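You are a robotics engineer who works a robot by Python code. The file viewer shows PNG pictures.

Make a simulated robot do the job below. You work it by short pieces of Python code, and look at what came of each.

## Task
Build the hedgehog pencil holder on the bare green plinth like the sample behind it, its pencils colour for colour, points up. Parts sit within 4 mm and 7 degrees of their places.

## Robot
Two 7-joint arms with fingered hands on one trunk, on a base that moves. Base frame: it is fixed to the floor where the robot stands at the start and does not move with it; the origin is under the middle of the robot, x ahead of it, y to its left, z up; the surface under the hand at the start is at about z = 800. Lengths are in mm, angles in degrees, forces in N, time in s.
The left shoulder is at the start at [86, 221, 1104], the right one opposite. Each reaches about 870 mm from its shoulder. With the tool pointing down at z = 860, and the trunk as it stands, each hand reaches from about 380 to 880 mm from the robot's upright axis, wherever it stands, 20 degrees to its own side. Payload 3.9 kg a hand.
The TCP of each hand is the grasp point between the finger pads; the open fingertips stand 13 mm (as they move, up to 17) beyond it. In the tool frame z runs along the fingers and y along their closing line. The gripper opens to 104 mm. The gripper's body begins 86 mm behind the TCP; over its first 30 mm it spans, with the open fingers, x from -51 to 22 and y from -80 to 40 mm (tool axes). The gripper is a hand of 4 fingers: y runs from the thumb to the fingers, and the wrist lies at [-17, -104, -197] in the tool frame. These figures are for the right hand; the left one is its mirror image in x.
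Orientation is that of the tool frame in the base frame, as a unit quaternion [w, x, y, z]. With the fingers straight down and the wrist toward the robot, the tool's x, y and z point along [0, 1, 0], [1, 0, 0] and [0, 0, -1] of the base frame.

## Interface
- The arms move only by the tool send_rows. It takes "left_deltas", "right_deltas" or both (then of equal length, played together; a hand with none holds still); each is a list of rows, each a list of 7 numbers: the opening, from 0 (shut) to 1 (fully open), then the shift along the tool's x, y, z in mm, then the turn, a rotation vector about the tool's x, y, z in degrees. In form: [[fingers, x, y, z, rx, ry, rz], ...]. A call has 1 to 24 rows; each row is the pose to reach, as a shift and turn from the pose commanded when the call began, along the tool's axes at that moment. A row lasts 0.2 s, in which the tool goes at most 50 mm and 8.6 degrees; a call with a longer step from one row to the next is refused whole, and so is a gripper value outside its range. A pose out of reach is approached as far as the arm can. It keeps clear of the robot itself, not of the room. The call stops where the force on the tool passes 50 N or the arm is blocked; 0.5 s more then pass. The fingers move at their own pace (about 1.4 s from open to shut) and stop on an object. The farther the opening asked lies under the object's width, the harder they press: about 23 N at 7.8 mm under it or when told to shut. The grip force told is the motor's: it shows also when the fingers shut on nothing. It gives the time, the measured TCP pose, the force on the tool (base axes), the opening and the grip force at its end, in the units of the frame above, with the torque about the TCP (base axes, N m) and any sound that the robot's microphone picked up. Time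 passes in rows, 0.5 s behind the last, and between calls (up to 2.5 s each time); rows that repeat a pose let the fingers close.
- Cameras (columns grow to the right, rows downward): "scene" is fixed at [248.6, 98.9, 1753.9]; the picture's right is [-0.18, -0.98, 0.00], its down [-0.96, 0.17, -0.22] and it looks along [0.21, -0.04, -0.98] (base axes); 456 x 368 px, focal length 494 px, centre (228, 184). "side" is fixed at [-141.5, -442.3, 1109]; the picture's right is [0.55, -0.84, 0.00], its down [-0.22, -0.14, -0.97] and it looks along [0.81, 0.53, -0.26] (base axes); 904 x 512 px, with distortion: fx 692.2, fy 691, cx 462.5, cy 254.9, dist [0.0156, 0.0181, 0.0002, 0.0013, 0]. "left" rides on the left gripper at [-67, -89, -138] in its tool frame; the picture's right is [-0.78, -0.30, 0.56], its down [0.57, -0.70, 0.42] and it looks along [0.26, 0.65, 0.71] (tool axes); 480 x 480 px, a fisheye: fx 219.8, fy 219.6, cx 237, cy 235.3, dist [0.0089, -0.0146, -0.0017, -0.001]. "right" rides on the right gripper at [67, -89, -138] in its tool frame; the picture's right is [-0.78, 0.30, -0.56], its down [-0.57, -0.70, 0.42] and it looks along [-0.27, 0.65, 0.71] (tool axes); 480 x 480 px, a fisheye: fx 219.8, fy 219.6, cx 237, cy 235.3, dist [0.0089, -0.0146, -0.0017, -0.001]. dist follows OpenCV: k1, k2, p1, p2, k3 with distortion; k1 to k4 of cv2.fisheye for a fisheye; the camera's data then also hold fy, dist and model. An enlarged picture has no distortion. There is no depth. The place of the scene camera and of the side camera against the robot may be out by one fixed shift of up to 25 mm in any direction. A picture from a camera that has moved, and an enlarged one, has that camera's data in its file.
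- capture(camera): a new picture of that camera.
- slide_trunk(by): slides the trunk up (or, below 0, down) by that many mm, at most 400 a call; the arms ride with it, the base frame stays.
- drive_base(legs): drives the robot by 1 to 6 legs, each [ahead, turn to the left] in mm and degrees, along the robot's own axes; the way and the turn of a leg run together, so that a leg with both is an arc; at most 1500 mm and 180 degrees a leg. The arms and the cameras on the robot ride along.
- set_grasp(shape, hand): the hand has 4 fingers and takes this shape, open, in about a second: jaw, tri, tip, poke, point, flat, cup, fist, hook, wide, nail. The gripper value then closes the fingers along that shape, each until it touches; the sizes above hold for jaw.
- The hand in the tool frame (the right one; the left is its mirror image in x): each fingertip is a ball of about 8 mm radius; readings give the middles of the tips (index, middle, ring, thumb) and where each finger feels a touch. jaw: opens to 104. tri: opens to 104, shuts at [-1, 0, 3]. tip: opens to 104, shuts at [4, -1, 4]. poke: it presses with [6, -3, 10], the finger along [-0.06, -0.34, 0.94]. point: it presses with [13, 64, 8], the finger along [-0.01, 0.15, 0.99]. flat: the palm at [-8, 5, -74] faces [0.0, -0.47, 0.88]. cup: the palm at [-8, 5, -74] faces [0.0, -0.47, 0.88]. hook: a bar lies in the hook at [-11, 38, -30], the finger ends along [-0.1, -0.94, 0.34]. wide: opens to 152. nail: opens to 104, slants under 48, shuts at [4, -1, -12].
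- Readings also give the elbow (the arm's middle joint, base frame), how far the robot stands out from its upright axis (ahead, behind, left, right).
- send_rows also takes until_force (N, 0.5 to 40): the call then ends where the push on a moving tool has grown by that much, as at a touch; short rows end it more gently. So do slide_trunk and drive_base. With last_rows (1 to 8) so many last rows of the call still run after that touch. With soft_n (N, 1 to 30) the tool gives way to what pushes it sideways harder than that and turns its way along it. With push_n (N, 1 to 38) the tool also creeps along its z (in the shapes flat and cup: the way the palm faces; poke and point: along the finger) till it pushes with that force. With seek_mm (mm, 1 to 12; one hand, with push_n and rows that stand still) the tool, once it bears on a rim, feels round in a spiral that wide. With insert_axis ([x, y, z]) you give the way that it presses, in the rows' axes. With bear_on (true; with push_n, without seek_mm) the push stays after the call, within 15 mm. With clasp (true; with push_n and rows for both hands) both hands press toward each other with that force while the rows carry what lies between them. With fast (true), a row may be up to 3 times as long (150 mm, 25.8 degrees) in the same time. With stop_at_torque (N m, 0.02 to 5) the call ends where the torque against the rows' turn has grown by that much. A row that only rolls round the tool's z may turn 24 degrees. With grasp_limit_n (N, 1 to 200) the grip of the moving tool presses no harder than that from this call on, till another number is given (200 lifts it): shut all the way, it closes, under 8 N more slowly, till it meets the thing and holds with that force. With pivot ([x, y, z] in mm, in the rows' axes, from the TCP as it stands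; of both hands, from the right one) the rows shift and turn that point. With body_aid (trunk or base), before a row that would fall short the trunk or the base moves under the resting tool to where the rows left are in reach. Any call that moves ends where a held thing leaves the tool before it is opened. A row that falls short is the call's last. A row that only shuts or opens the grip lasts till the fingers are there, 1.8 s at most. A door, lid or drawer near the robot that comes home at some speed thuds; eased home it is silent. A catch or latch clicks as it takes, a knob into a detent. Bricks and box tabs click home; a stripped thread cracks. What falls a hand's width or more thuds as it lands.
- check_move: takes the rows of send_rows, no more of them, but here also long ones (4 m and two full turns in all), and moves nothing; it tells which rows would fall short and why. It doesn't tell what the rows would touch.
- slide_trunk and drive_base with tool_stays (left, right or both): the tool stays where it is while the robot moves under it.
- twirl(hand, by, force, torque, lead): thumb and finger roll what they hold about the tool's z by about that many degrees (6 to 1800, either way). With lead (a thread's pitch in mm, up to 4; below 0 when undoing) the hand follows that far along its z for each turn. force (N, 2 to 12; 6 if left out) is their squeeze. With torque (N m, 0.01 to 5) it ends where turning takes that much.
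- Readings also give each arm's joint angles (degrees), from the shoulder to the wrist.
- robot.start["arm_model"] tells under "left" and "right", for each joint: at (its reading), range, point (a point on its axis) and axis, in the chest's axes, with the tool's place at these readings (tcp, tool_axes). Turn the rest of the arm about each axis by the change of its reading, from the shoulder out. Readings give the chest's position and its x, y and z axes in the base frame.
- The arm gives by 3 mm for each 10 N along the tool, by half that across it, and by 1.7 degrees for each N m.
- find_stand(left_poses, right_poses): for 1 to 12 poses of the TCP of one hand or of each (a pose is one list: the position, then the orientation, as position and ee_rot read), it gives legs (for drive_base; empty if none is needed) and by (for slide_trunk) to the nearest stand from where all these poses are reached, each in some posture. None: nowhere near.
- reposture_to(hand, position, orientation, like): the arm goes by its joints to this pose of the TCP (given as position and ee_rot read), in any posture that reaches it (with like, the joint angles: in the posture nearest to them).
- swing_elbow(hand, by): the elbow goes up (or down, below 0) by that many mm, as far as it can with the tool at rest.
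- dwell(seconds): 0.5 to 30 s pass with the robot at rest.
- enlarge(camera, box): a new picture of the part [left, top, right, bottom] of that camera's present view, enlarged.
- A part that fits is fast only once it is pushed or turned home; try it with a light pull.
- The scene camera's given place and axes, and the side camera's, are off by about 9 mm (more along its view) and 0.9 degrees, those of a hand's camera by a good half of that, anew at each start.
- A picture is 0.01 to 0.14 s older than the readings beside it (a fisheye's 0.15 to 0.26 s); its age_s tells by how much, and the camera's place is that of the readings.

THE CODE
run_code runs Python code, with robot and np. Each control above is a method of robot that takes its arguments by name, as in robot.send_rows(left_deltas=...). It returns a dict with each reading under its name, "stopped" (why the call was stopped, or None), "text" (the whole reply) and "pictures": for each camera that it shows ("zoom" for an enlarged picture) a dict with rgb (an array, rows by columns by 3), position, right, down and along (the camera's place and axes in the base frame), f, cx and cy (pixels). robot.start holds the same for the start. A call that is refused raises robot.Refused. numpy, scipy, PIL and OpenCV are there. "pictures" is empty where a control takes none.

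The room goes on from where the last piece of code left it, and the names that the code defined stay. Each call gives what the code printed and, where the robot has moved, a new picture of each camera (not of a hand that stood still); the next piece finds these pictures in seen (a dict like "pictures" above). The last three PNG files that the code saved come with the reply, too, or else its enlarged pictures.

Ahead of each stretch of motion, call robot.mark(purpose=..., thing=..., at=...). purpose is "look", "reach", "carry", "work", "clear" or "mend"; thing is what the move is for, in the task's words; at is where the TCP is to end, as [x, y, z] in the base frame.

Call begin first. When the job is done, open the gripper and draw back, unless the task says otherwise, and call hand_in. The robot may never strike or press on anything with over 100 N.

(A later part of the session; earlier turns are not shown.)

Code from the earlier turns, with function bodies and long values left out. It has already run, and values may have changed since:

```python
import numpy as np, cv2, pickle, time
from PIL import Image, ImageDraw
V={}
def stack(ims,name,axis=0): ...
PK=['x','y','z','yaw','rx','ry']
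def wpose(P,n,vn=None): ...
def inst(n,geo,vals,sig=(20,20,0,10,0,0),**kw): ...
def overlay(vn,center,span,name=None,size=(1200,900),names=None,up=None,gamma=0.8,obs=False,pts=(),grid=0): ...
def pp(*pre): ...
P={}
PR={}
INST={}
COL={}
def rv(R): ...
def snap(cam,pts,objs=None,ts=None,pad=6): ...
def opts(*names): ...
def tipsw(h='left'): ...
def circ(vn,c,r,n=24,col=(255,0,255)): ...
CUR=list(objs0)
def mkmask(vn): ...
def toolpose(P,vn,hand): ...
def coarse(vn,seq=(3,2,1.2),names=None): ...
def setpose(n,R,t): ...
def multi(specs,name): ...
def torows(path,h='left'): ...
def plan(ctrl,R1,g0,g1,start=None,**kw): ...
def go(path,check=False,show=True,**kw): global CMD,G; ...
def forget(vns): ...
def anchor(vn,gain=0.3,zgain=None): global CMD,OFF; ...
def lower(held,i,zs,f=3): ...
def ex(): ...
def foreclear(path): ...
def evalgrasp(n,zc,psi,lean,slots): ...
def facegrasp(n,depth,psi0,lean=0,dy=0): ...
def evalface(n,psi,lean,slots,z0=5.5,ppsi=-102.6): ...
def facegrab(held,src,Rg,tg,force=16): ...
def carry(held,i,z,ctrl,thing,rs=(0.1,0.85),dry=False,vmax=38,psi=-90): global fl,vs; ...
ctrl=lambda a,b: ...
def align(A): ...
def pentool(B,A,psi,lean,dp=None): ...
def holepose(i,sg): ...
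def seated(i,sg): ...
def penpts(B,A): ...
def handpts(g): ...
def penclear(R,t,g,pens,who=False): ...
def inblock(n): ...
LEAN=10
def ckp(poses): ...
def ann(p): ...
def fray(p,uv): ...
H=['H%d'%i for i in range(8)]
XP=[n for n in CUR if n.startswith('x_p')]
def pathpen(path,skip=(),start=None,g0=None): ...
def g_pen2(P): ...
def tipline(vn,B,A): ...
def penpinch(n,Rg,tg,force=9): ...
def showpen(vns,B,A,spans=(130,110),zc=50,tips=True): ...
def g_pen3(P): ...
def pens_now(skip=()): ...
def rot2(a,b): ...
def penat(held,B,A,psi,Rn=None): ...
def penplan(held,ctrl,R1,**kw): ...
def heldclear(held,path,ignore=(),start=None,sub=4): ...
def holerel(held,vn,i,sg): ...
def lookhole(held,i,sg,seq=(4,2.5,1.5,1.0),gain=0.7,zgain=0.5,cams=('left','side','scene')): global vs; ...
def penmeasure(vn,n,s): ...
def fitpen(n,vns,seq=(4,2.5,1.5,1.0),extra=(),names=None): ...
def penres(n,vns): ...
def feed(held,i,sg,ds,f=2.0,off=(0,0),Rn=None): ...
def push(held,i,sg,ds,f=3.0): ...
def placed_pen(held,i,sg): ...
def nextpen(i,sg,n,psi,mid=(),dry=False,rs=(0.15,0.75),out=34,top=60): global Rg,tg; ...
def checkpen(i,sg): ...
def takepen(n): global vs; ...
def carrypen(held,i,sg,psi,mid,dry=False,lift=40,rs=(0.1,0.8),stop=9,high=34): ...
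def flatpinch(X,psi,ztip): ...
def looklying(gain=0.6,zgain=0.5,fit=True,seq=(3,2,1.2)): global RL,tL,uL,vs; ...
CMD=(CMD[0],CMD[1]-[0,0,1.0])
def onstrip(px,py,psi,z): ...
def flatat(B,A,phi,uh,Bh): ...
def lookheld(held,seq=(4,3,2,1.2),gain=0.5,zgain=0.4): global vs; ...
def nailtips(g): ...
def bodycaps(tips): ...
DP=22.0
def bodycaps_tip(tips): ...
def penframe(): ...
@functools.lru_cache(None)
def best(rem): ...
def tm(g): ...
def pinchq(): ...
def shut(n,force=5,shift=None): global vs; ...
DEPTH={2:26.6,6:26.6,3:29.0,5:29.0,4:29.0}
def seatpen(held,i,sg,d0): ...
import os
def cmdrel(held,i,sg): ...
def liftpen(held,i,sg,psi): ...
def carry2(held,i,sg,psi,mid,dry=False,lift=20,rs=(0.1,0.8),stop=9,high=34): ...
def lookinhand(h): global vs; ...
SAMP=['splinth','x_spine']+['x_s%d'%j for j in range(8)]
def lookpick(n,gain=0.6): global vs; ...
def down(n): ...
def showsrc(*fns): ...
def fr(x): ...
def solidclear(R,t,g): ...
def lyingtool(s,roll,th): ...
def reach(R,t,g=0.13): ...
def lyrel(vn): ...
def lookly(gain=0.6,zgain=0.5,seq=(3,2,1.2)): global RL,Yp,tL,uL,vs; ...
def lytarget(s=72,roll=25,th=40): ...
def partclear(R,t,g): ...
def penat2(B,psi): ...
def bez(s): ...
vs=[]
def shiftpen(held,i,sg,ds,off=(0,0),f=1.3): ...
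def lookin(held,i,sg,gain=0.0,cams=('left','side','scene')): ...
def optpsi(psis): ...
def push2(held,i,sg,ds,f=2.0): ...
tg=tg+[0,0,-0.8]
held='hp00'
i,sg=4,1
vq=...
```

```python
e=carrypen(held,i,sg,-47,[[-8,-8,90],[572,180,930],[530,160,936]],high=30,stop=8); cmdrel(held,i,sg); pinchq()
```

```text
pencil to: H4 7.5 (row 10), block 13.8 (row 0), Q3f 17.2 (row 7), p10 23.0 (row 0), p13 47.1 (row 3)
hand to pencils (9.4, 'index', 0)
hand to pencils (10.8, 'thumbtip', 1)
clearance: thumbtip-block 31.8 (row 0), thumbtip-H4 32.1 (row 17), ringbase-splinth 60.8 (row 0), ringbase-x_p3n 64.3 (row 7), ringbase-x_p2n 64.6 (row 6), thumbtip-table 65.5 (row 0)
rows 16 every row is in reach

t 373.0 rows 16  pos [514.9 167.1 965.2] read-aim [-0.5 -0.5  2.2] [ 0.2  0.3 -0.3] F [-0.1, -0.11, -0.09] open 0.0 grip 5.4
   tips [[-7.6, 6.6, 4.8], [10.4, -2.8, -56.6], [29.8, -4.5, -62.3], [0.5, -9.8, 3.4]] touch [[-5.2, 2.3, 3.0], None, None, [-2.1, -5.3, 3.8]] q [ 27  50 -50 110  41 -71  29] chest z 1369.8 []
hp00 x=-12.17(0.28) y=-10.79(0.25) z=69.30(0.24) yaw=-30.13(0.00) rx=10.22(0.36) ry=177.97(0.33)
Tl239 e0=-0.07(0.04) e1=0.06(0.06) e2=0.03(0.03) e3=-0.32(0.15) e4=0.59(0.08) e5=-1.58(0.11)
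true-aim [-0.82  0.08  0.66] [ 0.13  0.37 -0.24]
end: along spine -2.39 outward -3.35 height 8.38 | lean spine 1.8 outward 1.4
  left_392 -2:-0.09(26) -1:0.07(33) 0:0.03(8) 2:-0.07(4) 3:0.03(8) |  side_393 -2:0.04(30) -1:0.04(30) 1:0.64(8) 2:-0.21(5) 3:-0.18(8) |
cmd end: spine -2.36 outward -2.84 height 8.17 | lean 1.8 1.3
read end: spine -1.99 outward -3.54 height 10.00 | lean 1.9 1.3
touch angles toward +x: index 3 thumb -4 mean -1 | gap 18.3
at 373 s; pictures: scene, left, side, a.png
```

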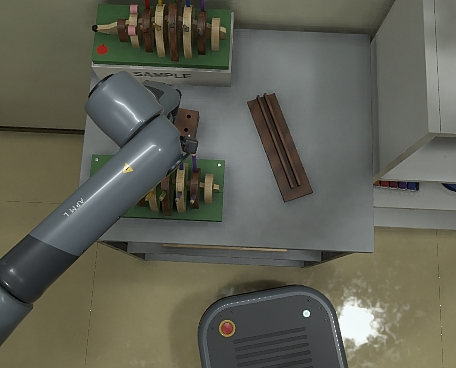

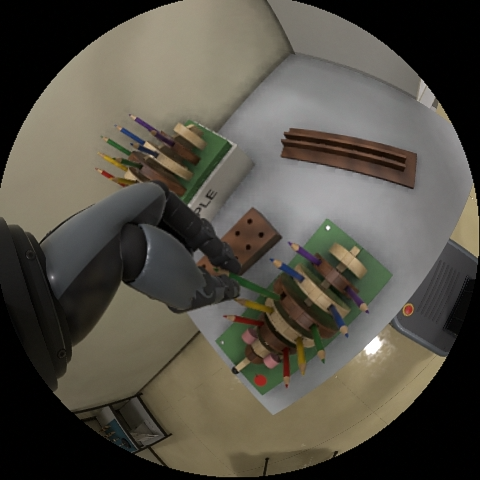

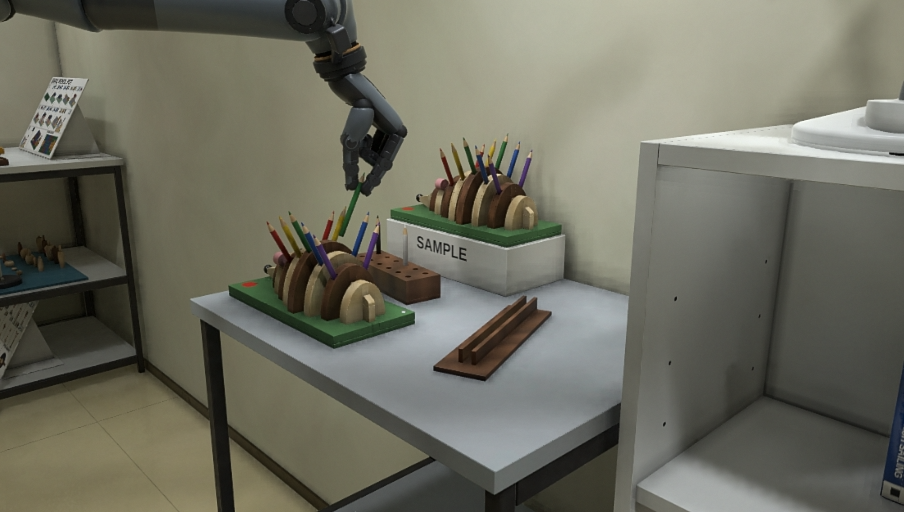

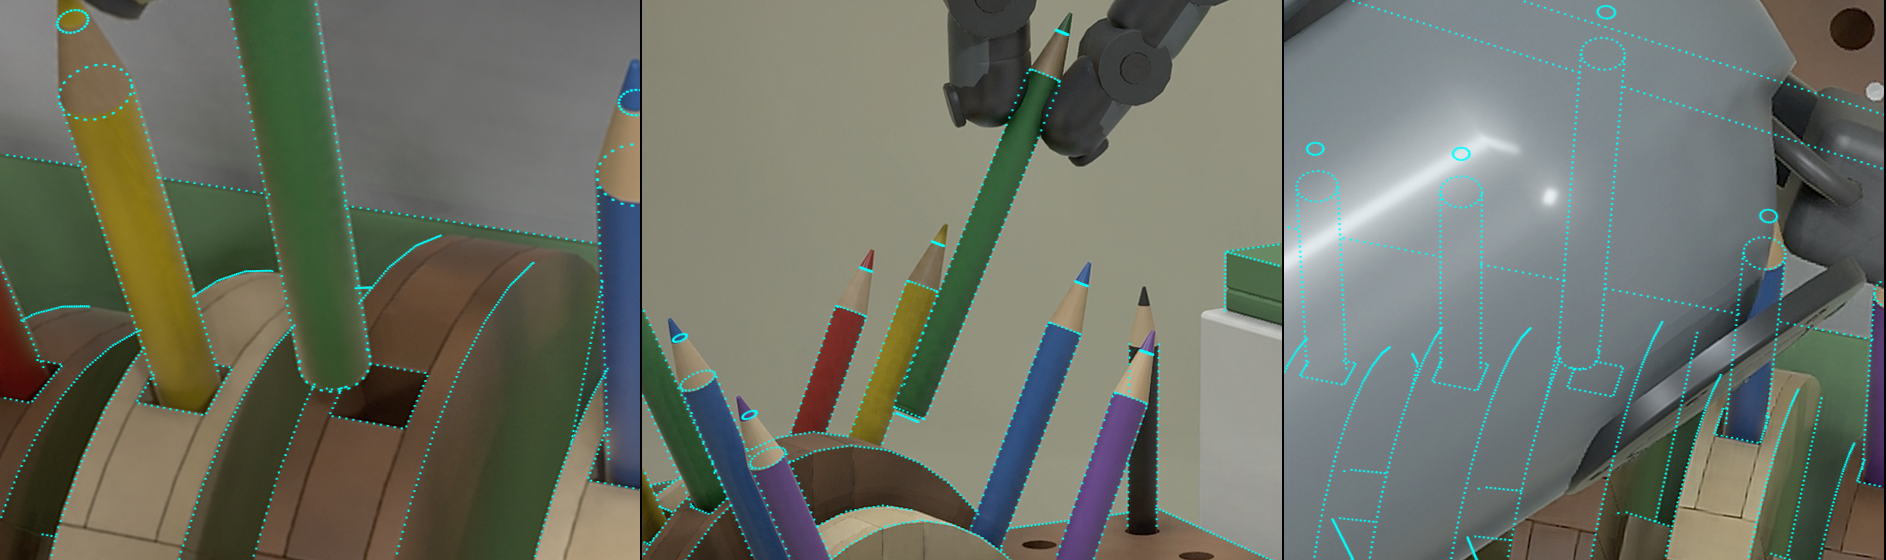

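```python
r=feed(held,i,sg,[7,4.5,3.2,3.2,3.2],f=1.5)
e=lookhole(held,i,sg,(2.5,1.5,1.0),gain=0.4,cams=('left','side')); penres(held,vs); cmdrel(held,i,sg)
```

```text
t 374.2 rows 5  pos [514.8 167.7 958.9] read-aim [0.9 0.  0.7] [-0.  -0.2  0.1] F [-0.46, 0.43, -0.11] open 0.0 grip 4.9
   tips [[-7.6, 6.6, 4.8], [10.4, -2.8, -56.6], [29.8, -4.5, -62.3], [0.5, -9.8, 3.4]] touch [[-5.1, 2.0, 3.5], None, None, [-1.8, -4.9, 3.8]] q [ 26  50 -49 111  40 -68  29] chest z 1369.8 []
hp00 x=-12.07(0.28) y=-10.87(0.26) z=69.60(0.25) yaw=-30.13(0.00) rx=10.35(0.36) ry=177.98(0.33)
Tl241 e0=-0.09(0.04) e1=0.14(0.06) e2=-0.00(0.03) e3=-0.05(0.14) e4=-0.03(0.08) e5=-0.19(0.11)
true-aim [ 0.81 -0.    0.49] [-0.13 -0.02  0.08]
end: along spine -0.16 outward 0.58 height 3.68 | lean spine -0.1 outward 0.1
  left_395 -2:-0.16(26) -1:0.03(34) 0:0.13(8) 2:-0.05(5) 3:0.08(8) |  side_396 -2:0.17(29) -1:0.11(30) 1:0.47(8) 2:-0.44(6) 3:-0.42(8) |
cmd end: spine -0.16 outward 0.21 height 3.26 | lean 0.0 0.1
read end: spine -0.33 outward 0.69 height 3.86 | lean 0.0 -0.0
at 374 s; pictures: scene, left, side, a.png
```

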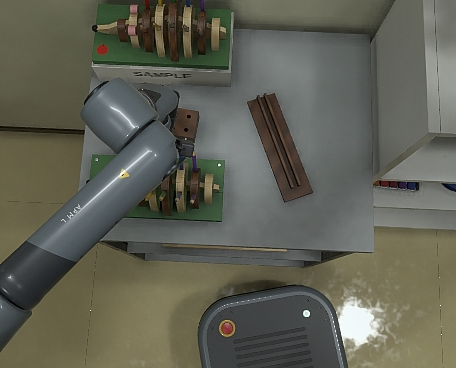

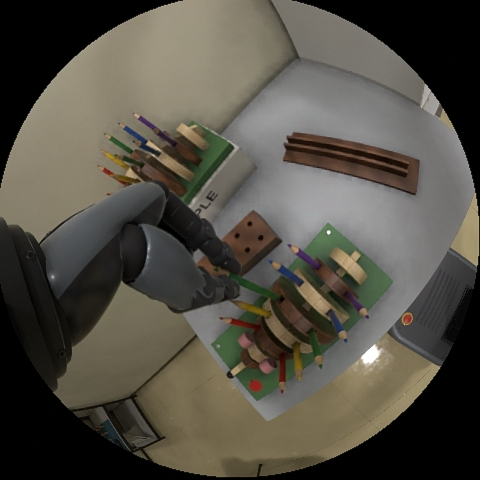

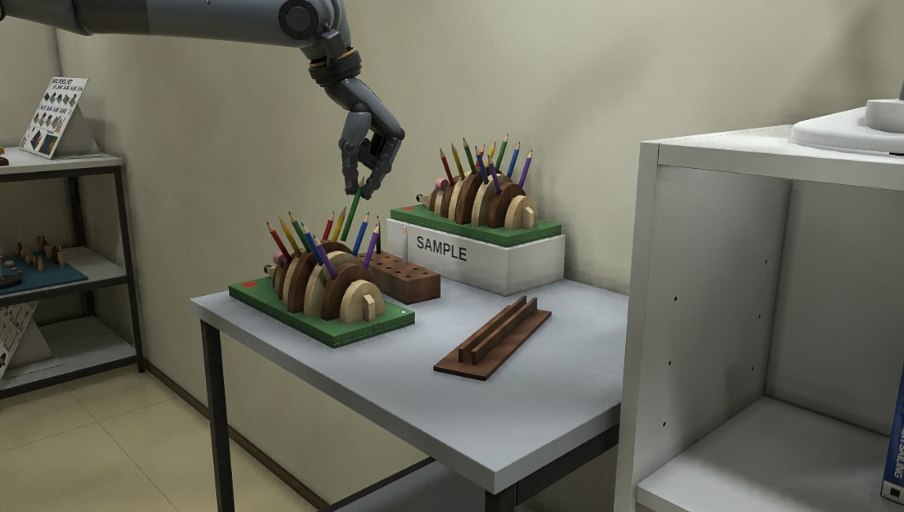

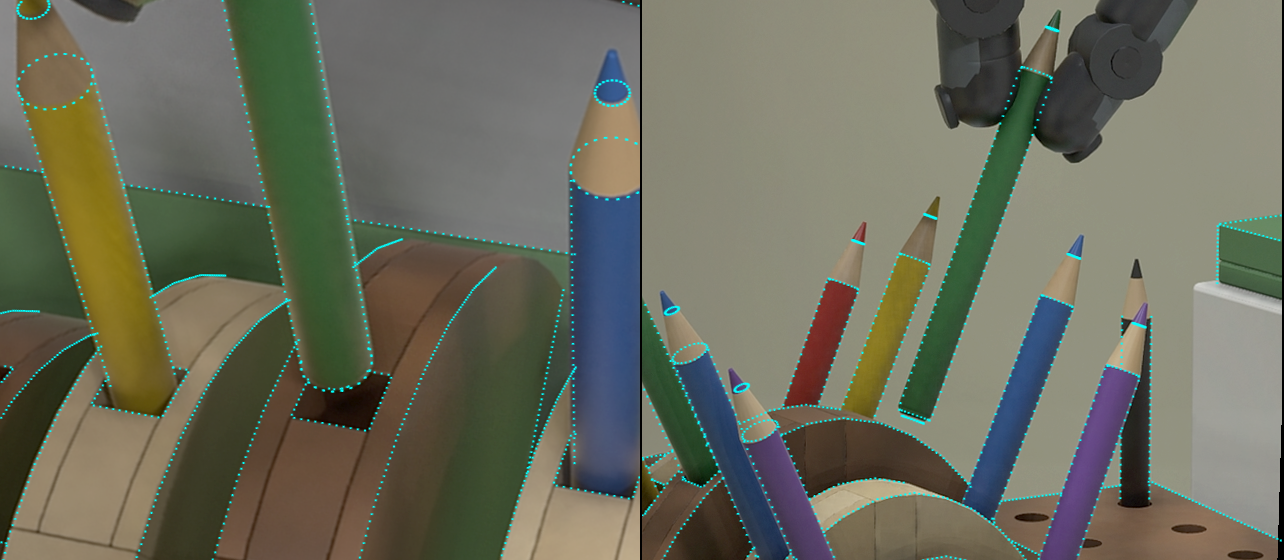

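```python
r=shiftpen(held,i,sg,[1.8,0.1,-1.1,-1.1,-1.1],off=(0.15,-0.4),f=1.2)
e=lookin(held,i,sg,cams=('left','side')); pinchq(); cmdrel(held,i,sg)
```

```text
t 375.4 rows 5  pos [512.3 167.2 954.8] read-aim [ 0.2 -0.8  0.1] [ 0.  -0.1  0. ] F [-0.25, -0.01, 0.32] open 0.0 grip 4.5
   tips [[-6.7, 6.8, 4.8], [10.4, -2.8, -56.6], [29.8, -4.5, -62.3], [0.5, -9.8, 3.4]] touch [[-4.2, 1.9, 5.1], None, None, [-1.4, -5.3, 3.8]] q [ 25  50 -49 110  40 -68  30] chest z 1369.8 []
hp00 x=-11.91(0.57) y=-10.49(0.51) z=70.25(0.26) yaw=-30.13(0.00) rx=10.65(0.63) ry=178.04(0.38)
Tl242 e0=-0.10(0.04) e1=0.15(0.06) e2=-0.01(0.03) e3=-0.09(0.14) e4=0.71(0.08) e5=-1.19(0.11)
true-aim [ 0.07 -0.07 -1.04] [-0.09 -0.    0.04]
end: along spine 0.05 outward 0.79 height -2.56 | lean spine -0.1 outward 0.4
  left_397 -2:0.12(26) -1:-0.14(33) 2:-0.08(4) 3:0.05(8) |  side_398 -2:-0.00(29) -1:-0.05(30) 2:-0.02(4) 3:0.02(8) |
slid up in pinch -0.57, end moved sideways 0.52
touch angles toward +x: index 4 thumb 1 mean 2 | gap 18.1
cmd end: spine -0.11 outward 0.26 height -1.65 | lean -0.0 0.4
read end: spine 0.58 outward 0.69 height -1.39 | lean -0.0 0.2
at 375 s; pictures: scene, left, side, a.png
```

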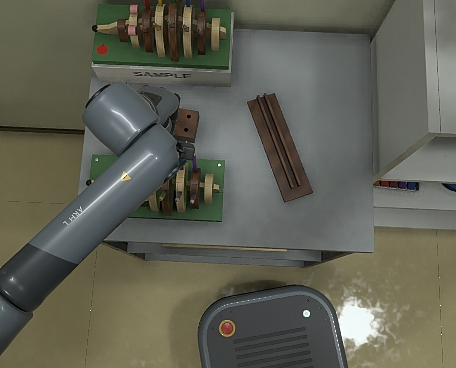

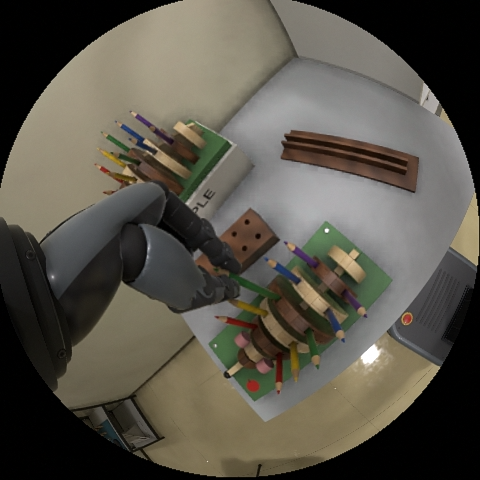

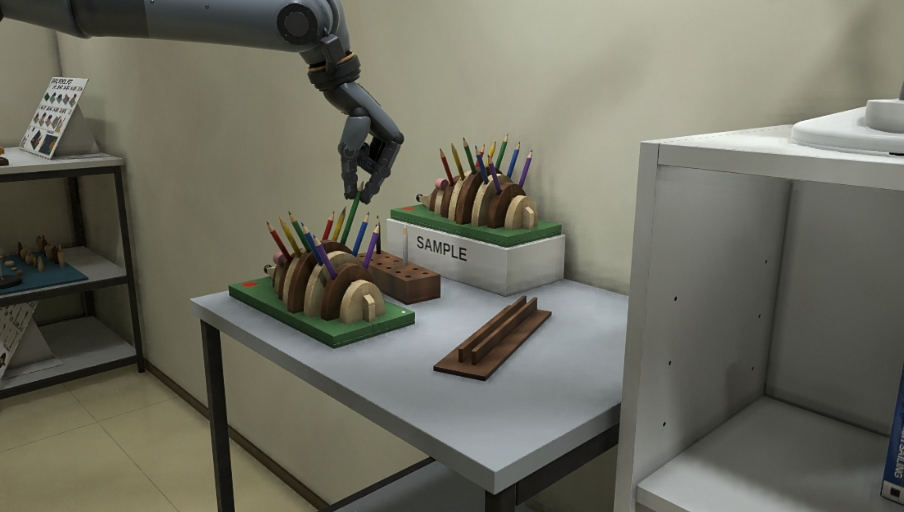

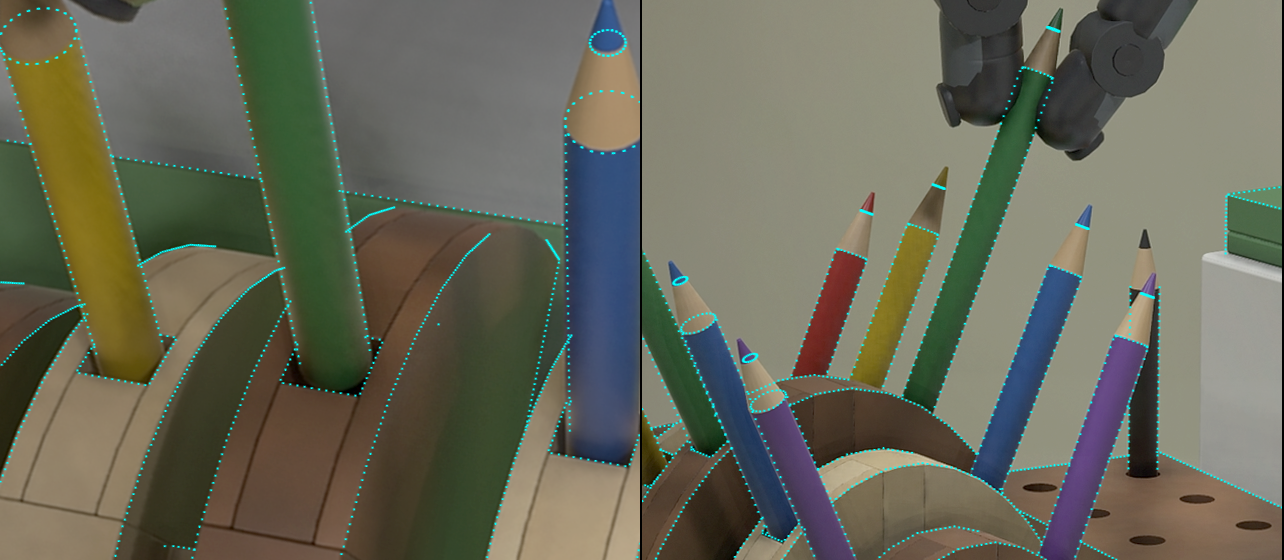

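```python
r=shiftpen(held,i,sg,[-2.4,-4.2,-6.5,-6.5,-6.5],off=(0.05,-0.7),f=1.2)
e=lookin(held,i,sg,gain=0.4,cams=('left','side')); pinchq(); cmdrel(held,i,sg)
```

```text
t 376.6 rows 5  pos [510.4 169.6 949.9] read-aim [ 0.8  1.1 -0.6] [ 0.  -0.1  0. ] F [-0.21, 0.0, -0.05] open 0.0 grip 5.1
   tips [[-6.7, 6.8, 4.8], [10.4, -2.8, -56.6], [29.8, -4.5, -62.3], [-0.1, -9.7, 4.7]] touch [[-5.4, 1.4, 4.4], None, None, [-2.0, -4.1, 3.6]] q [ 25  50 -49 110  39 -67  29] chest z 1369.8 []
hp00 x=-13.21(0.62) y=-10.63(0.57) z=70.18(0.24) yaw=-30.13(0.00) rx=11.01(0.66) ry=177.58(0.42)
Tl243 e0=-0.07(0.04) e1=0.16(0.06) e2=-0.02(0.03) e3=0.07(0.14) e4=-0.38(0.07) e5=-1.05(0.11)
true-aim [ 0.91  0.74 -1.66] [-0.06  0.01  0.03]
end: along spine 0.32 outward 0.50 height -7.83 | lean spine -0.7 outward 0.6
  left_399 -2:0.07(23) -1:-0.18(30) 2:-0.02(5) 3:0.05(8) |  side_400 -2:0.04(26) -1:-0.00(27) 2:-0.03(8) 3:0.05(8) |
slid up in pinch -0.11, end moved sideways 1.31
touch angles toward +x: index -8 thumb 3 mean -3 | gap 17.8
cmd end: spine 0.83 outward -0.31 height -7.10 | lean -0.7 0.6
read end: spine -0.14 outward 0.11 height -6.94 | lean -0.6 0.5
at 377 s; pictures: scene, left, side, a.png
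```

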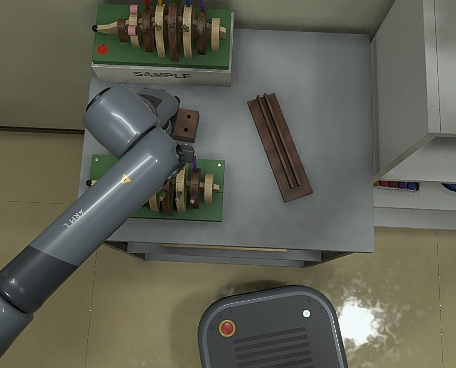

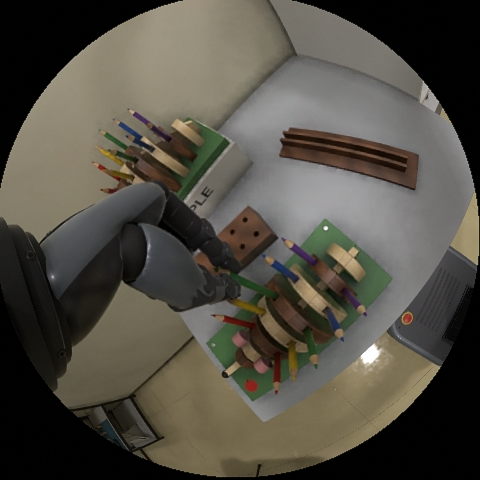

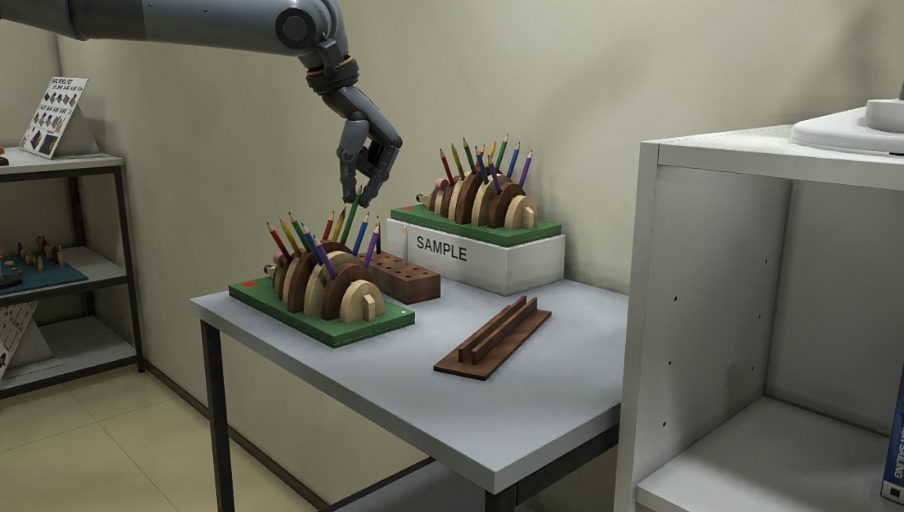

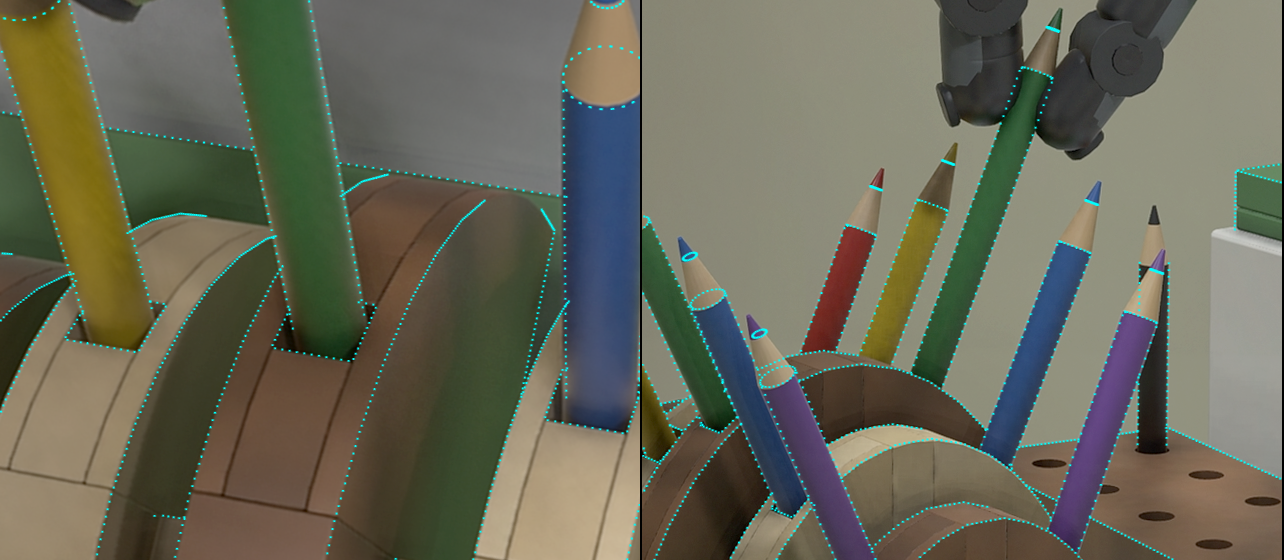

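```python
r=push2(held,i,sg,[-10.5,-15,-19.5,-24,-27.5,-29.2,-29.2]); cmdrel(held,i,sg)
if not r['stopped']:
    print(placed_pen(held,i,sg)); B,A_=holepose(4,1); setpose('Q4f',align(A_),B-A_*30)
Rp_,tp0=wpose(P,'plinth'); Rs_,ts0=wpose(P,'splinth'); print(tp0,ts0,np.degrees(rv(Rp_)),np.degrees(rv(Rs_)))
for n in XP: print(n,INST[n]['geo'].__name__,INST[n].get('parent'),np.round(Rs_.T@(wpose(P,n)[1]-ts0),1),np.round(Rs_.T@wpose(P,n)[0][:,2],3),'|',end=' '); q='Q'+n[3:]; print(q,np.round(Rp_.T@(wpose(P,q)[1]-tp0),1),np.round(Rp_.T@wpose(P,q)[0][:,2],3),COL[q])
```

```text
t 378.2 rows 7  pos [501.2 170.1 930.8] read-aim [ 0.5 -0.7  0.9] [ 0.  -0.2  0. ] F [1.0, -0.3, 0.4] open 0.0 grip 5.1
   tips [[-6.7, 6.8, 4.8], [10.4, -2.8, -56.6], [29.8, -4.5, -62.3], [0.8, -10.7, 2.6]] touch [[-4.9, 1.9, 4.6], None, None, [-1.4, -3.7, 4.2]] q [ 22  50 -50 110  37 -65  30] chest z 1369.8 []
cmd end: spine 0.79 outward -0.77 height -29.19 | lean -0.7 0.6
read end: spine 1.34 outward -0.40 height -28.09 | lean -0.6 0.5
Q4f
[464.5  203.45 817.01] [743.07 141.62 886.77] [  -0.     -0.   -102.54] [  -0.     -0.   -102.51]
x_p2n g_pencil x_s2 [-21.8 -12.6  28.2] [-0.01 -0.39  0.92] | Q2n [-21.3 -10.7  27.1] [-0.04 -0.45  0.89] red
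x_p2f g_pencil x_s2 [-22.1  12.2  28.2] [0.   0.4  0.92] | Q2f [-22.2  11.2  26.4] [-0.01  0.41  0.91] red
x_p3n g_pencil x_s3 [  3.1 -13.1  40. ] [-0.   -0.4   0.92] | Q3n [  2.8 -11.3  36.6] [-0.   -0.42  0.91] yellow
x_p3f g_pencil x_s3 [ 2.9 12.8 40. ] [0.   0.4  0.92] | Q3f [ 2.7 11.9 36.2] [-0.    0.42  0.91] yellow
x_p4n g_pen3 x_s4 [ 28.  -13.1  51.7] [-0.   -0.41  0.91] | Q4n [ 27.3 -11.6  46.4] [ 0.   -0.42  0.91] green
x_p4f g_pencil x_s4 [28.  13.3 51.4] [0.   0.4  0.92] | Q4f [27.7 11.7 46.8] [-0.    0.41  0.91] green
x_p5n g_pen3 x_s5 [ 53.1 -12.9  41.4] [-0.   -0.4   0.92] | Q5n [ 52.8 -11.6  36.2] [ 0.01 -0.4   0.92] blue
x_p5f g_pen3 x_s5 [53.  12.7 40.9] [0.   0.41 0.91] | Q5f [52.8 11.6 36.5] [0.03 0.41 0.91] blue
x_p6n g_pen3 x_s6 [ 78.1 -11.6  27.2] [ 0.   -0.4   0.92] | Q6n [ 78.  -11.4  26.7] [ 0.01 -0.41  0.91] purple
x_p6f g_pen3 x_s6 [78.  11.6 27. ] [-0.    0.4   0.92] | Q6f [77.8 11.7 26.4] [-0.02  0.41  0.91] purple
at 378 s; pictures: scene, left, side
```

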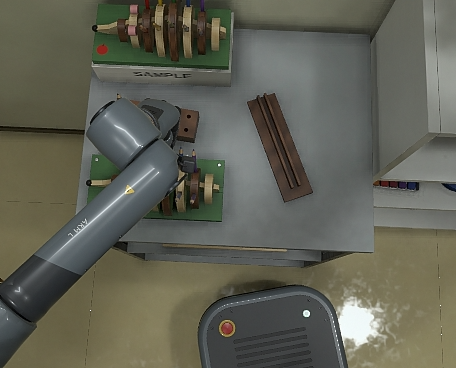

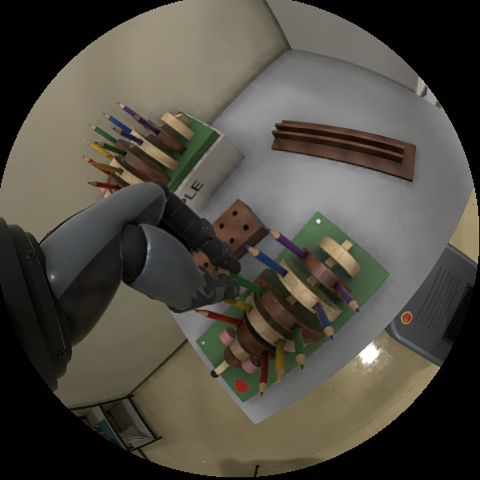

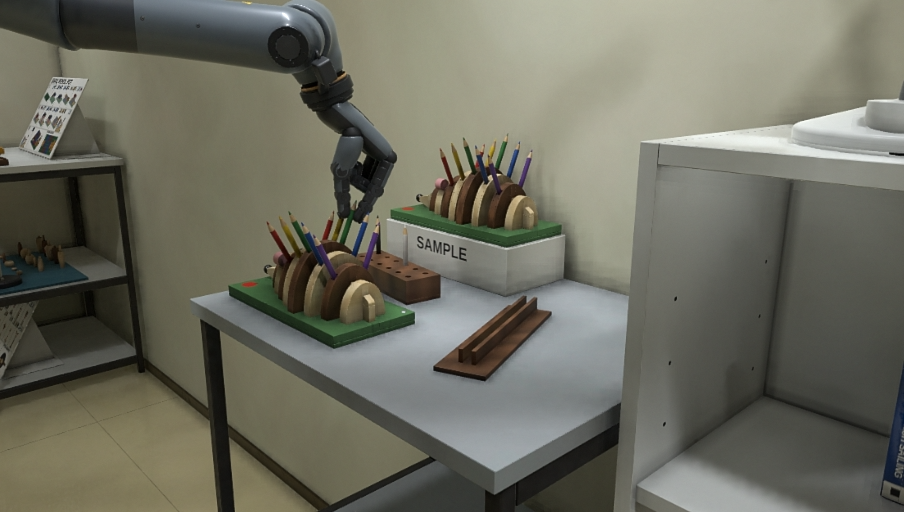

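```python
XOLD={n:(INST[n].copy(),[P[n+'.'+k] for k in PK]) for n in XP}
for n in XP: CUR.remove(n)
XQ=[]
for n in XP:
    q='Q'+n[3:]; R,t=wpose(P,q); m='x_q'+n[3:]; ii=int(n[3]); s_=1 if n[4]=='f' else -1; Cq,Aq=holepose(ii,s_); d=(t-Cq)@Aq
    inst(m,g_pen3,[0]*6,sig=(1,1,3,0,2,2)); setpose(m,align(Rs_@Rp_.T@Aq),Rs_@Rp_.T@(Cq+Aq*d-tp0)+ts0); CUR.append(m); XQ.append(m)
o=np.concatenate([opts(*XQ),opts(*SAMP),opts(*XQ)+[0,0,12]])
vx=[snap('side',o,pad=8),snap('left',o)]
for vn in vx: mkmask(vn)
cS=ts0+Rs_@[28,0,85]
multi([(vx[0],cS,150,(1500,1000))],'a')
```

```text
at 378 s; pictures: a.png
```

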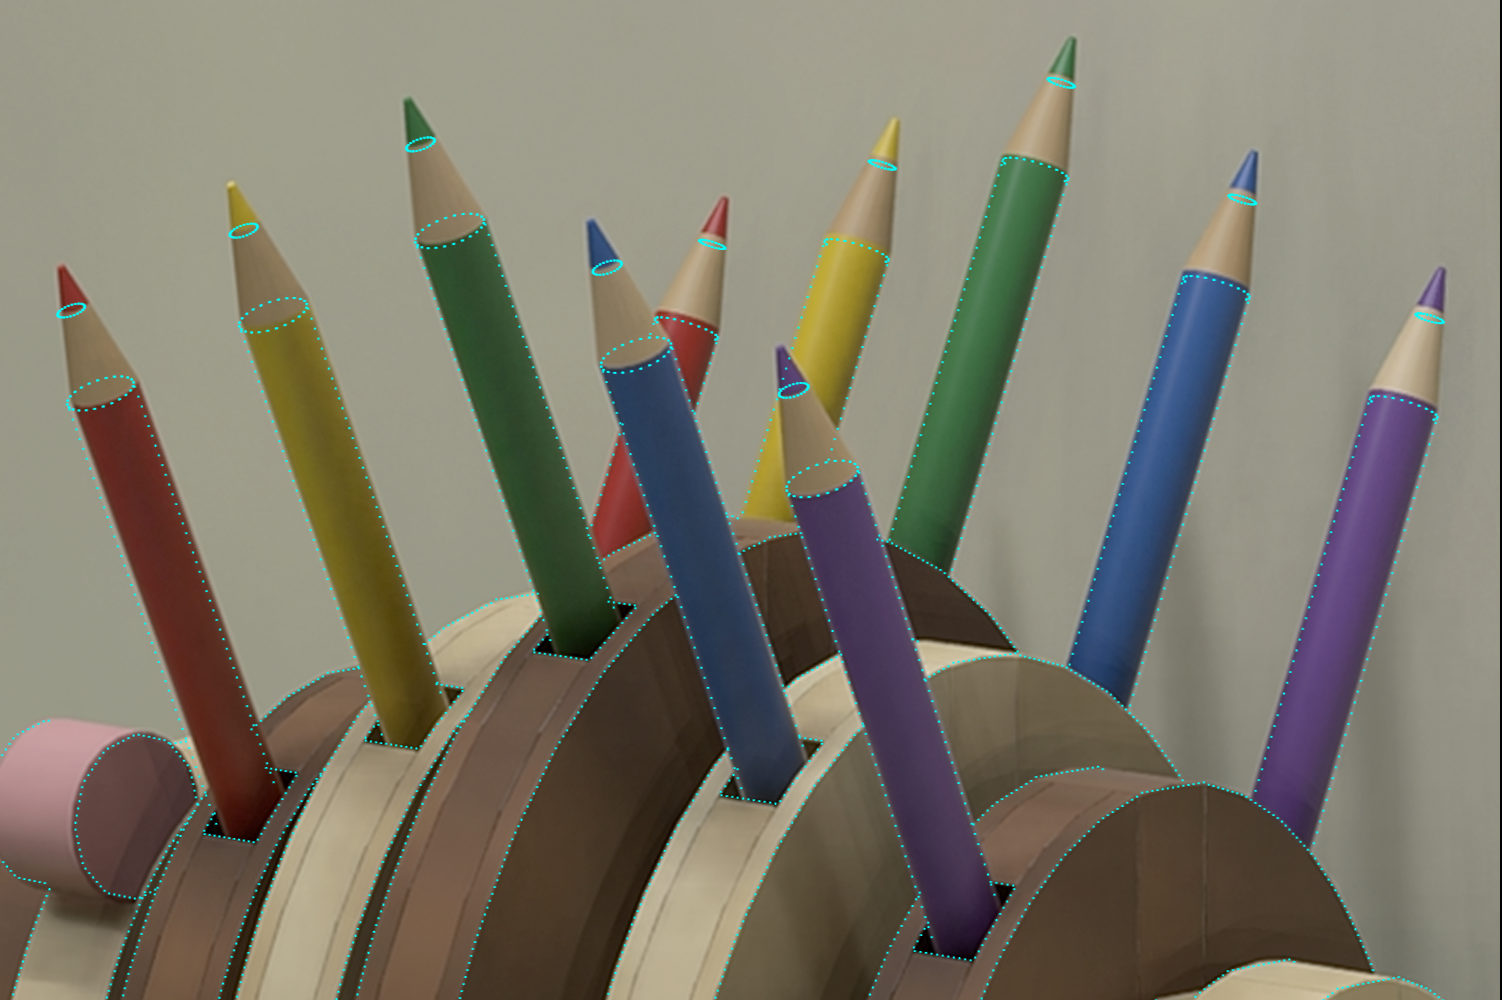

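```python
forget(vx); QS=['Q%d%s'%(j,c_) for j in range(2,7) for c_ in 'nf']
o=np.concatenate([opts(*QS),opts('plinth',*H),opts(*QS)+[0,0,8]])
forget(vs); vs=[snap('left',np.concatenate([o,opts('block',*SAMP)])),snap('side',o,pad=8),snap('scene',o,pad=8)]
for vn in vs: mkmask(vn)
coarse(vs[0],(4,2.5,1.5,1.0),['plinth','block']+H+SAMP); anchor(vs[0],0.4,0.4)
def report(vs):
    for q in QS:
        for k,s in zip(PK,(0.7,0.7,2,0,3,3)): PR[q+'.'+k]=(P[q+'.'+k],s)
        fitpen(q,vs,(2.5,1.5,1.0)); R,t=wpose(P,q); Rx,tx=wpose(P,'x_q'+q[1:]); a=Rp_.T@R[:,2]; b=Rs_.T@Rx[:,2]; d=Rp_.T@(t-tp0)-Rs_.T@(tx-ts0)
        print(q,COL[q],'off the sample: end %.1f middle %.1f point %.1f mm, %.1f deg'%(*[np.linalg.norm(d+(a-b)*s) for s in(0,44.5,89)],np.degrees(np.arccos(min(1,a@b)))))
vx=[snap('side',np.concatenate([opts(*XQ),opts(*XQ)+[0,0,12]]),pad=8),vs[0]]; mkmask(vx[0])
for m in XQ:
    for k,s in zip(PK,(0.4,0.4,1,0,0.6,0.6)): PR[m+'.'+k]=(P[m+'.'+k],s)
    fitpen(m,vx[:1],(1.5,1.0))
forget(vx[:1]); report(vs); holerel('Q2n',None,2,-1); penres('Q2n',vs)
R,t=wpose(P,'Q2n'); multi([(vs[0],t+R[:,2]*50,110,(640,560)),(vs[1],t+R[:,2]*50,110,(640,560))],'a')
```

```text
true-aim [ 0.4  -0.88  1.72] [-0.1  -0.15 -0.04]
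Q2n red off the sample: end 1.1 middle 2.3 point 5.5 mm, 4.1 deg
Q2f red off the sample: end 0.8 middle 1.3 point 2.1 mm, 1.3 deg
Q3n yellow off the sample: end 0.9 middle 1.2 point 1.6 mm, 0.6 deg
Q3f yellow off the sample: end 0.9 middle 1.7 point 2.5 mm, 1.0 deg
Q4n green off the sample: end 0.8 middle 1.6 point 2.4 mm, 1.2 deg
Q4f green off the sample: end 1.3 middle 1.2 point 2.3 mm, 1.8 deg
Q5n blue off the sample: end 1.6 middle 1.5 point 1.6 mm, 0.6 deg
Q5f blue off the sample: end 0.7 middle 1.3 point 2.4 mm, 1.5 deg
Q6n purple off the sample: end 0.6 middle 1.2 point 1.9 mm, 0.9 deg
Q6f purple off the sample: end 0.7 middle 1.1 point 1.9 mm, 1.2 deg
end: along spine 0.95 outward -0.80 height -26.88 | lean spine -2.7 outward 2.8
  left_403 -2:-0.15(26) -1:0.17(25) 2:-0.06(8) 3:0.02(8) |  side_404 -2:-0.01(25) -1:0.11(25) 2:-0.02(8) 3:0.08(8) |
at 378 s; pictures: a.png
```

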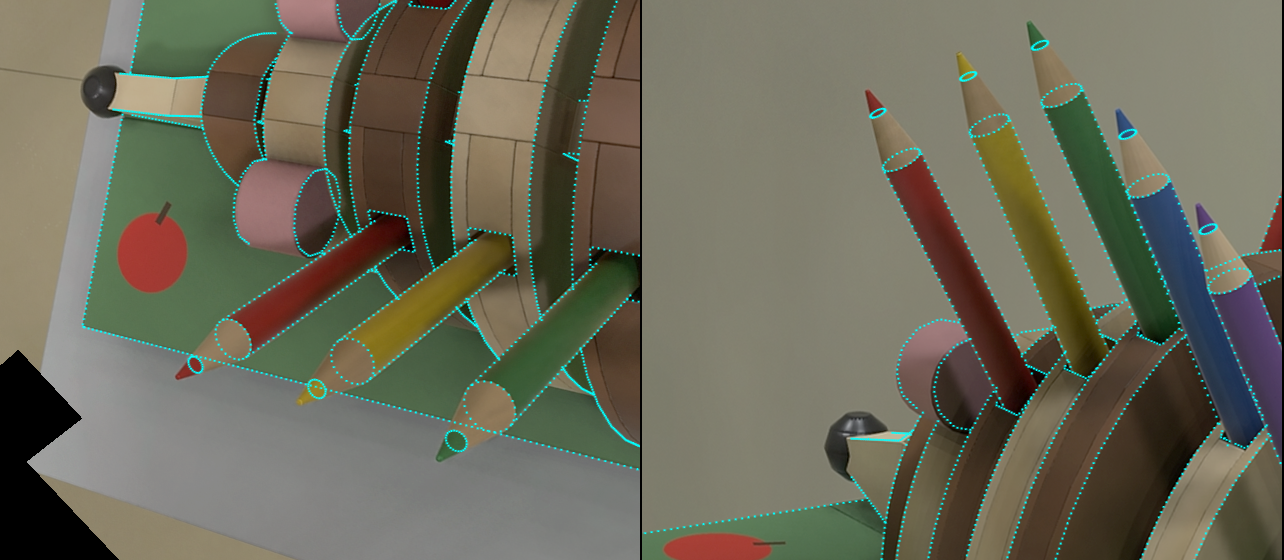

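```python
B,Ar=inblock('Q2n'); pens=pens_now(('Q2n',))
for psi in(-45,-35,-25,-15):
    R_,t_=pentool(B,Ar,psi,LEAN); print(psi,penclear(R_,t_,0.13,pens,True),penclear(R_,t_+[4,-3,0],0.13,pens,True),reach(R_,t_))
Rg,tg=pentool(B,Ar,-27,LEAN); Af=holepose(4,1)[1]; a=CMD[1]; g=0.13
p0=[(CMD[0],a,g),(CMD[0],a+Af*9,g),(CMD[0],a+Af*26,g)]
p=plan([a+Af*52,[470,210,1000],tg+Ar*72,tg+Ar*45,tg+Ar*26],Rg,g,g,start=(CMD[0],a+Af*26),rs=(0.12,0.8),vmax=36,wmax=8.4)
p+=[(Rg,tg+Ar*z,g) for z in(17,12,12,12)]
pathpen(p0,('Q4f',),g0=g); pathpen(p,('Q2n',),start=p0[-1][:2],g0=g); pathpen(p,start=p0[-1][:2],g0=g); print([solidclear(*q)[0] for q in p0+p]); ck=robot.check_move(left_deltas=torows(p0+p))['text']; print(len(p0+p),ck[:40])
print([np.round(x[1]).astype(int).tolist() for x in p0+p])
```

```text
-45 (np.float64(7.958736495025441), np.str_('index')) (np.float64(9.544096580578309), np.str_('index')) ok
-35 (np.float64(11.9016698483845), np.str_('index')) (np.float64(13.213698520834168), np.str_('index')) ok
-25 (np.float64(15.673928221220237), np.str_('index')) (np.float64(15.676161448191493), np.str_('indextip')) ok
-15 (np.float64(18.366867640738175), np.str_('indextip')) (np.float64(17.117571978821704), np.str_('thumbtip')) ok
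hand to pencils (11.1, 'indextip', 0)
hand to pencils (7.2, 'indextip', 0)
hand to pencils (3.4, 'thumbtip', 11)
[29.3, 38.3, 55.3, 69.6, 79.3, 81.3, 82.2, 83.9, 85.1, 86.8, 84.2, 63.2, 51.4, 42.9, 38.2, 38.2, 38.2]
17 every row is in reach
left fingertips at
[[501, 170, 931], [504, 170, 939], [511, 168, 954], [513, 170, 969], [498, 185, 984], [483, 197, 989], [469, 207, 990], [456, 216, 989], [442, 225, 987], [427, 234, 981], [409, 245, 966], [412, 246, 942], [417, 244, 931], [421, 243, 923], [423, 242, 919], [423, 242, 919], [423, 242, 919]]
at 378 s; pictures: scene, side
```

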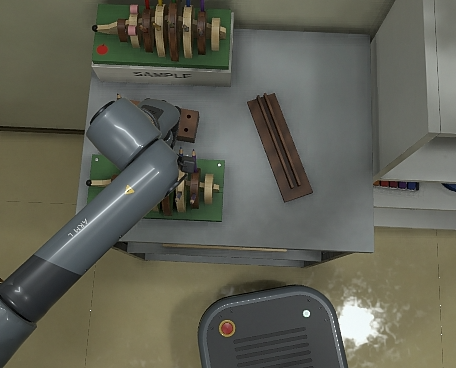

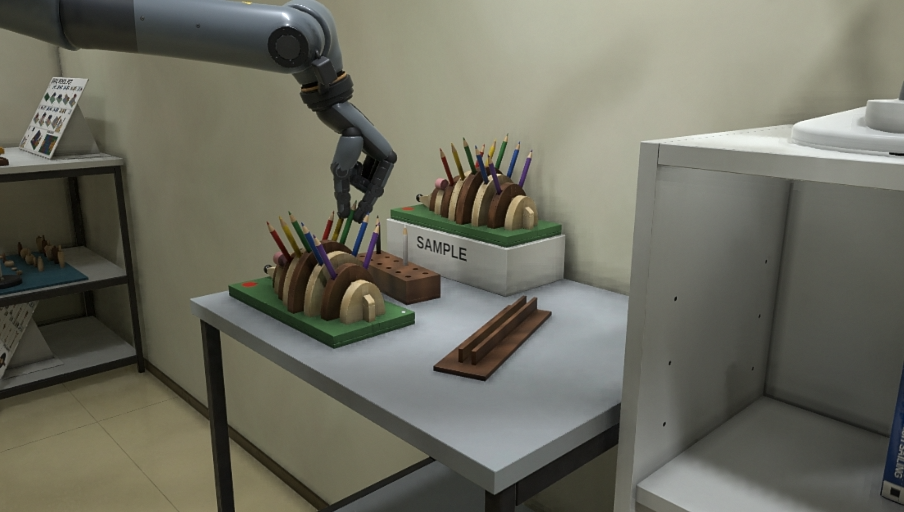

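```python
g=0.15; p=[(R,t,g) for R,t,_ in p]
robot.mark(purpose='clear',thing='green pencil',at=[float(x) for x in p0[-1][1]])
r=go(p0,show=False)
if not r['stopped']:
    robot.mark(purpose='mend',thing='red pencil',at=[float(x) for x in tg])
    r=go(p)
def looknear(n,gain):
    global vs
    forget(vs); o=np.concatenate([opts(n),tipsw()[[0,3]]])
    vs=[snap('left',np.concatenate([o,opts('plinth','block',*H,*SAMP)])),snap('side',np.concatenate([o,opts('Q4f','Q4n'),[[507,166,955]]]),pad=14)]
    for vn in vs: mkmask(vn)
    coarse(vs[0],(4,2.5,1.5,1.0),['plinth','block']+H+SAMP); pp(V[vs[0]].key['left']); anchor(vs[0],gain,gain*0.7); B,A_=inblock(n); T=tipline(vs[0],B,A_); ims=[]
    for vn,sp in zip(vs,(110,90)):
        cr=overlay(vn,B+A_*60,sp,None,(760,620),up=None if vn==vs[1] else [1,0,0],gamma=0.65)
        cr.show('tmp',segs=circ(vn,T[0],7)+circ(vn,T[3],7),grid=0); ims.append(np.array(Image.open('tmp.png')))
    os.remove('tmp.png'); stack(ims,'a',1)
    R,t=toolpose(P,vs[0],'left'); print('pencil in tool',np.round(R.T@(B+A_*(P['pe.L']-DP)-t),2))
looknear('Q2n',0.6); checkpen(4,1)
```

```text
t 383.0 rows 14  pos [424.2 241.  919.2] read-aim [ 1.  -1.1  0.6] [ 0.4 -0.3  0. ] F [-0.12, 0.33, -0.37] open 14.0 grip 0.0
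   tips [[-7.9, 13.7, 5.0], [11.2, -3.3, -46.2], [30.0, -7.0, -54.2], [-0.4, -16.6, 3.2]] touch None q [-39   3  -7 106 -71   6  70] chest z 1369.4 []
Tl245 e0=0.08(0.02) e1=-0.15(0.02) e2=0.01(0.01) e3=0.73(0.06) e4=-0.04(0.04) e5=-0.56(0.07)
true-aim [ 1.69 -1.14  0.02] [ 0.51 -0.48  0.04]
pinch middle - pencil axis: across 0.60 along 1.11 | below tip 11.6 | tip gap 31.3
pencil in tool [-4.87 -3.63 14.33]
end: along spine 0.15 outward 0.18 height -30.29 | lean spine -0.8 outward 0.6
  side_409 -2:0.02(23) -1:-0.03(23) 2:-0.01(7) 3:0.02(7) |  scene_410 -2:0.02(23) -1:0.02(22) 2:-0.08(7) 3:0.11(7) |
at 383 s; pictures: scene, left, side, a.png, b.png
```

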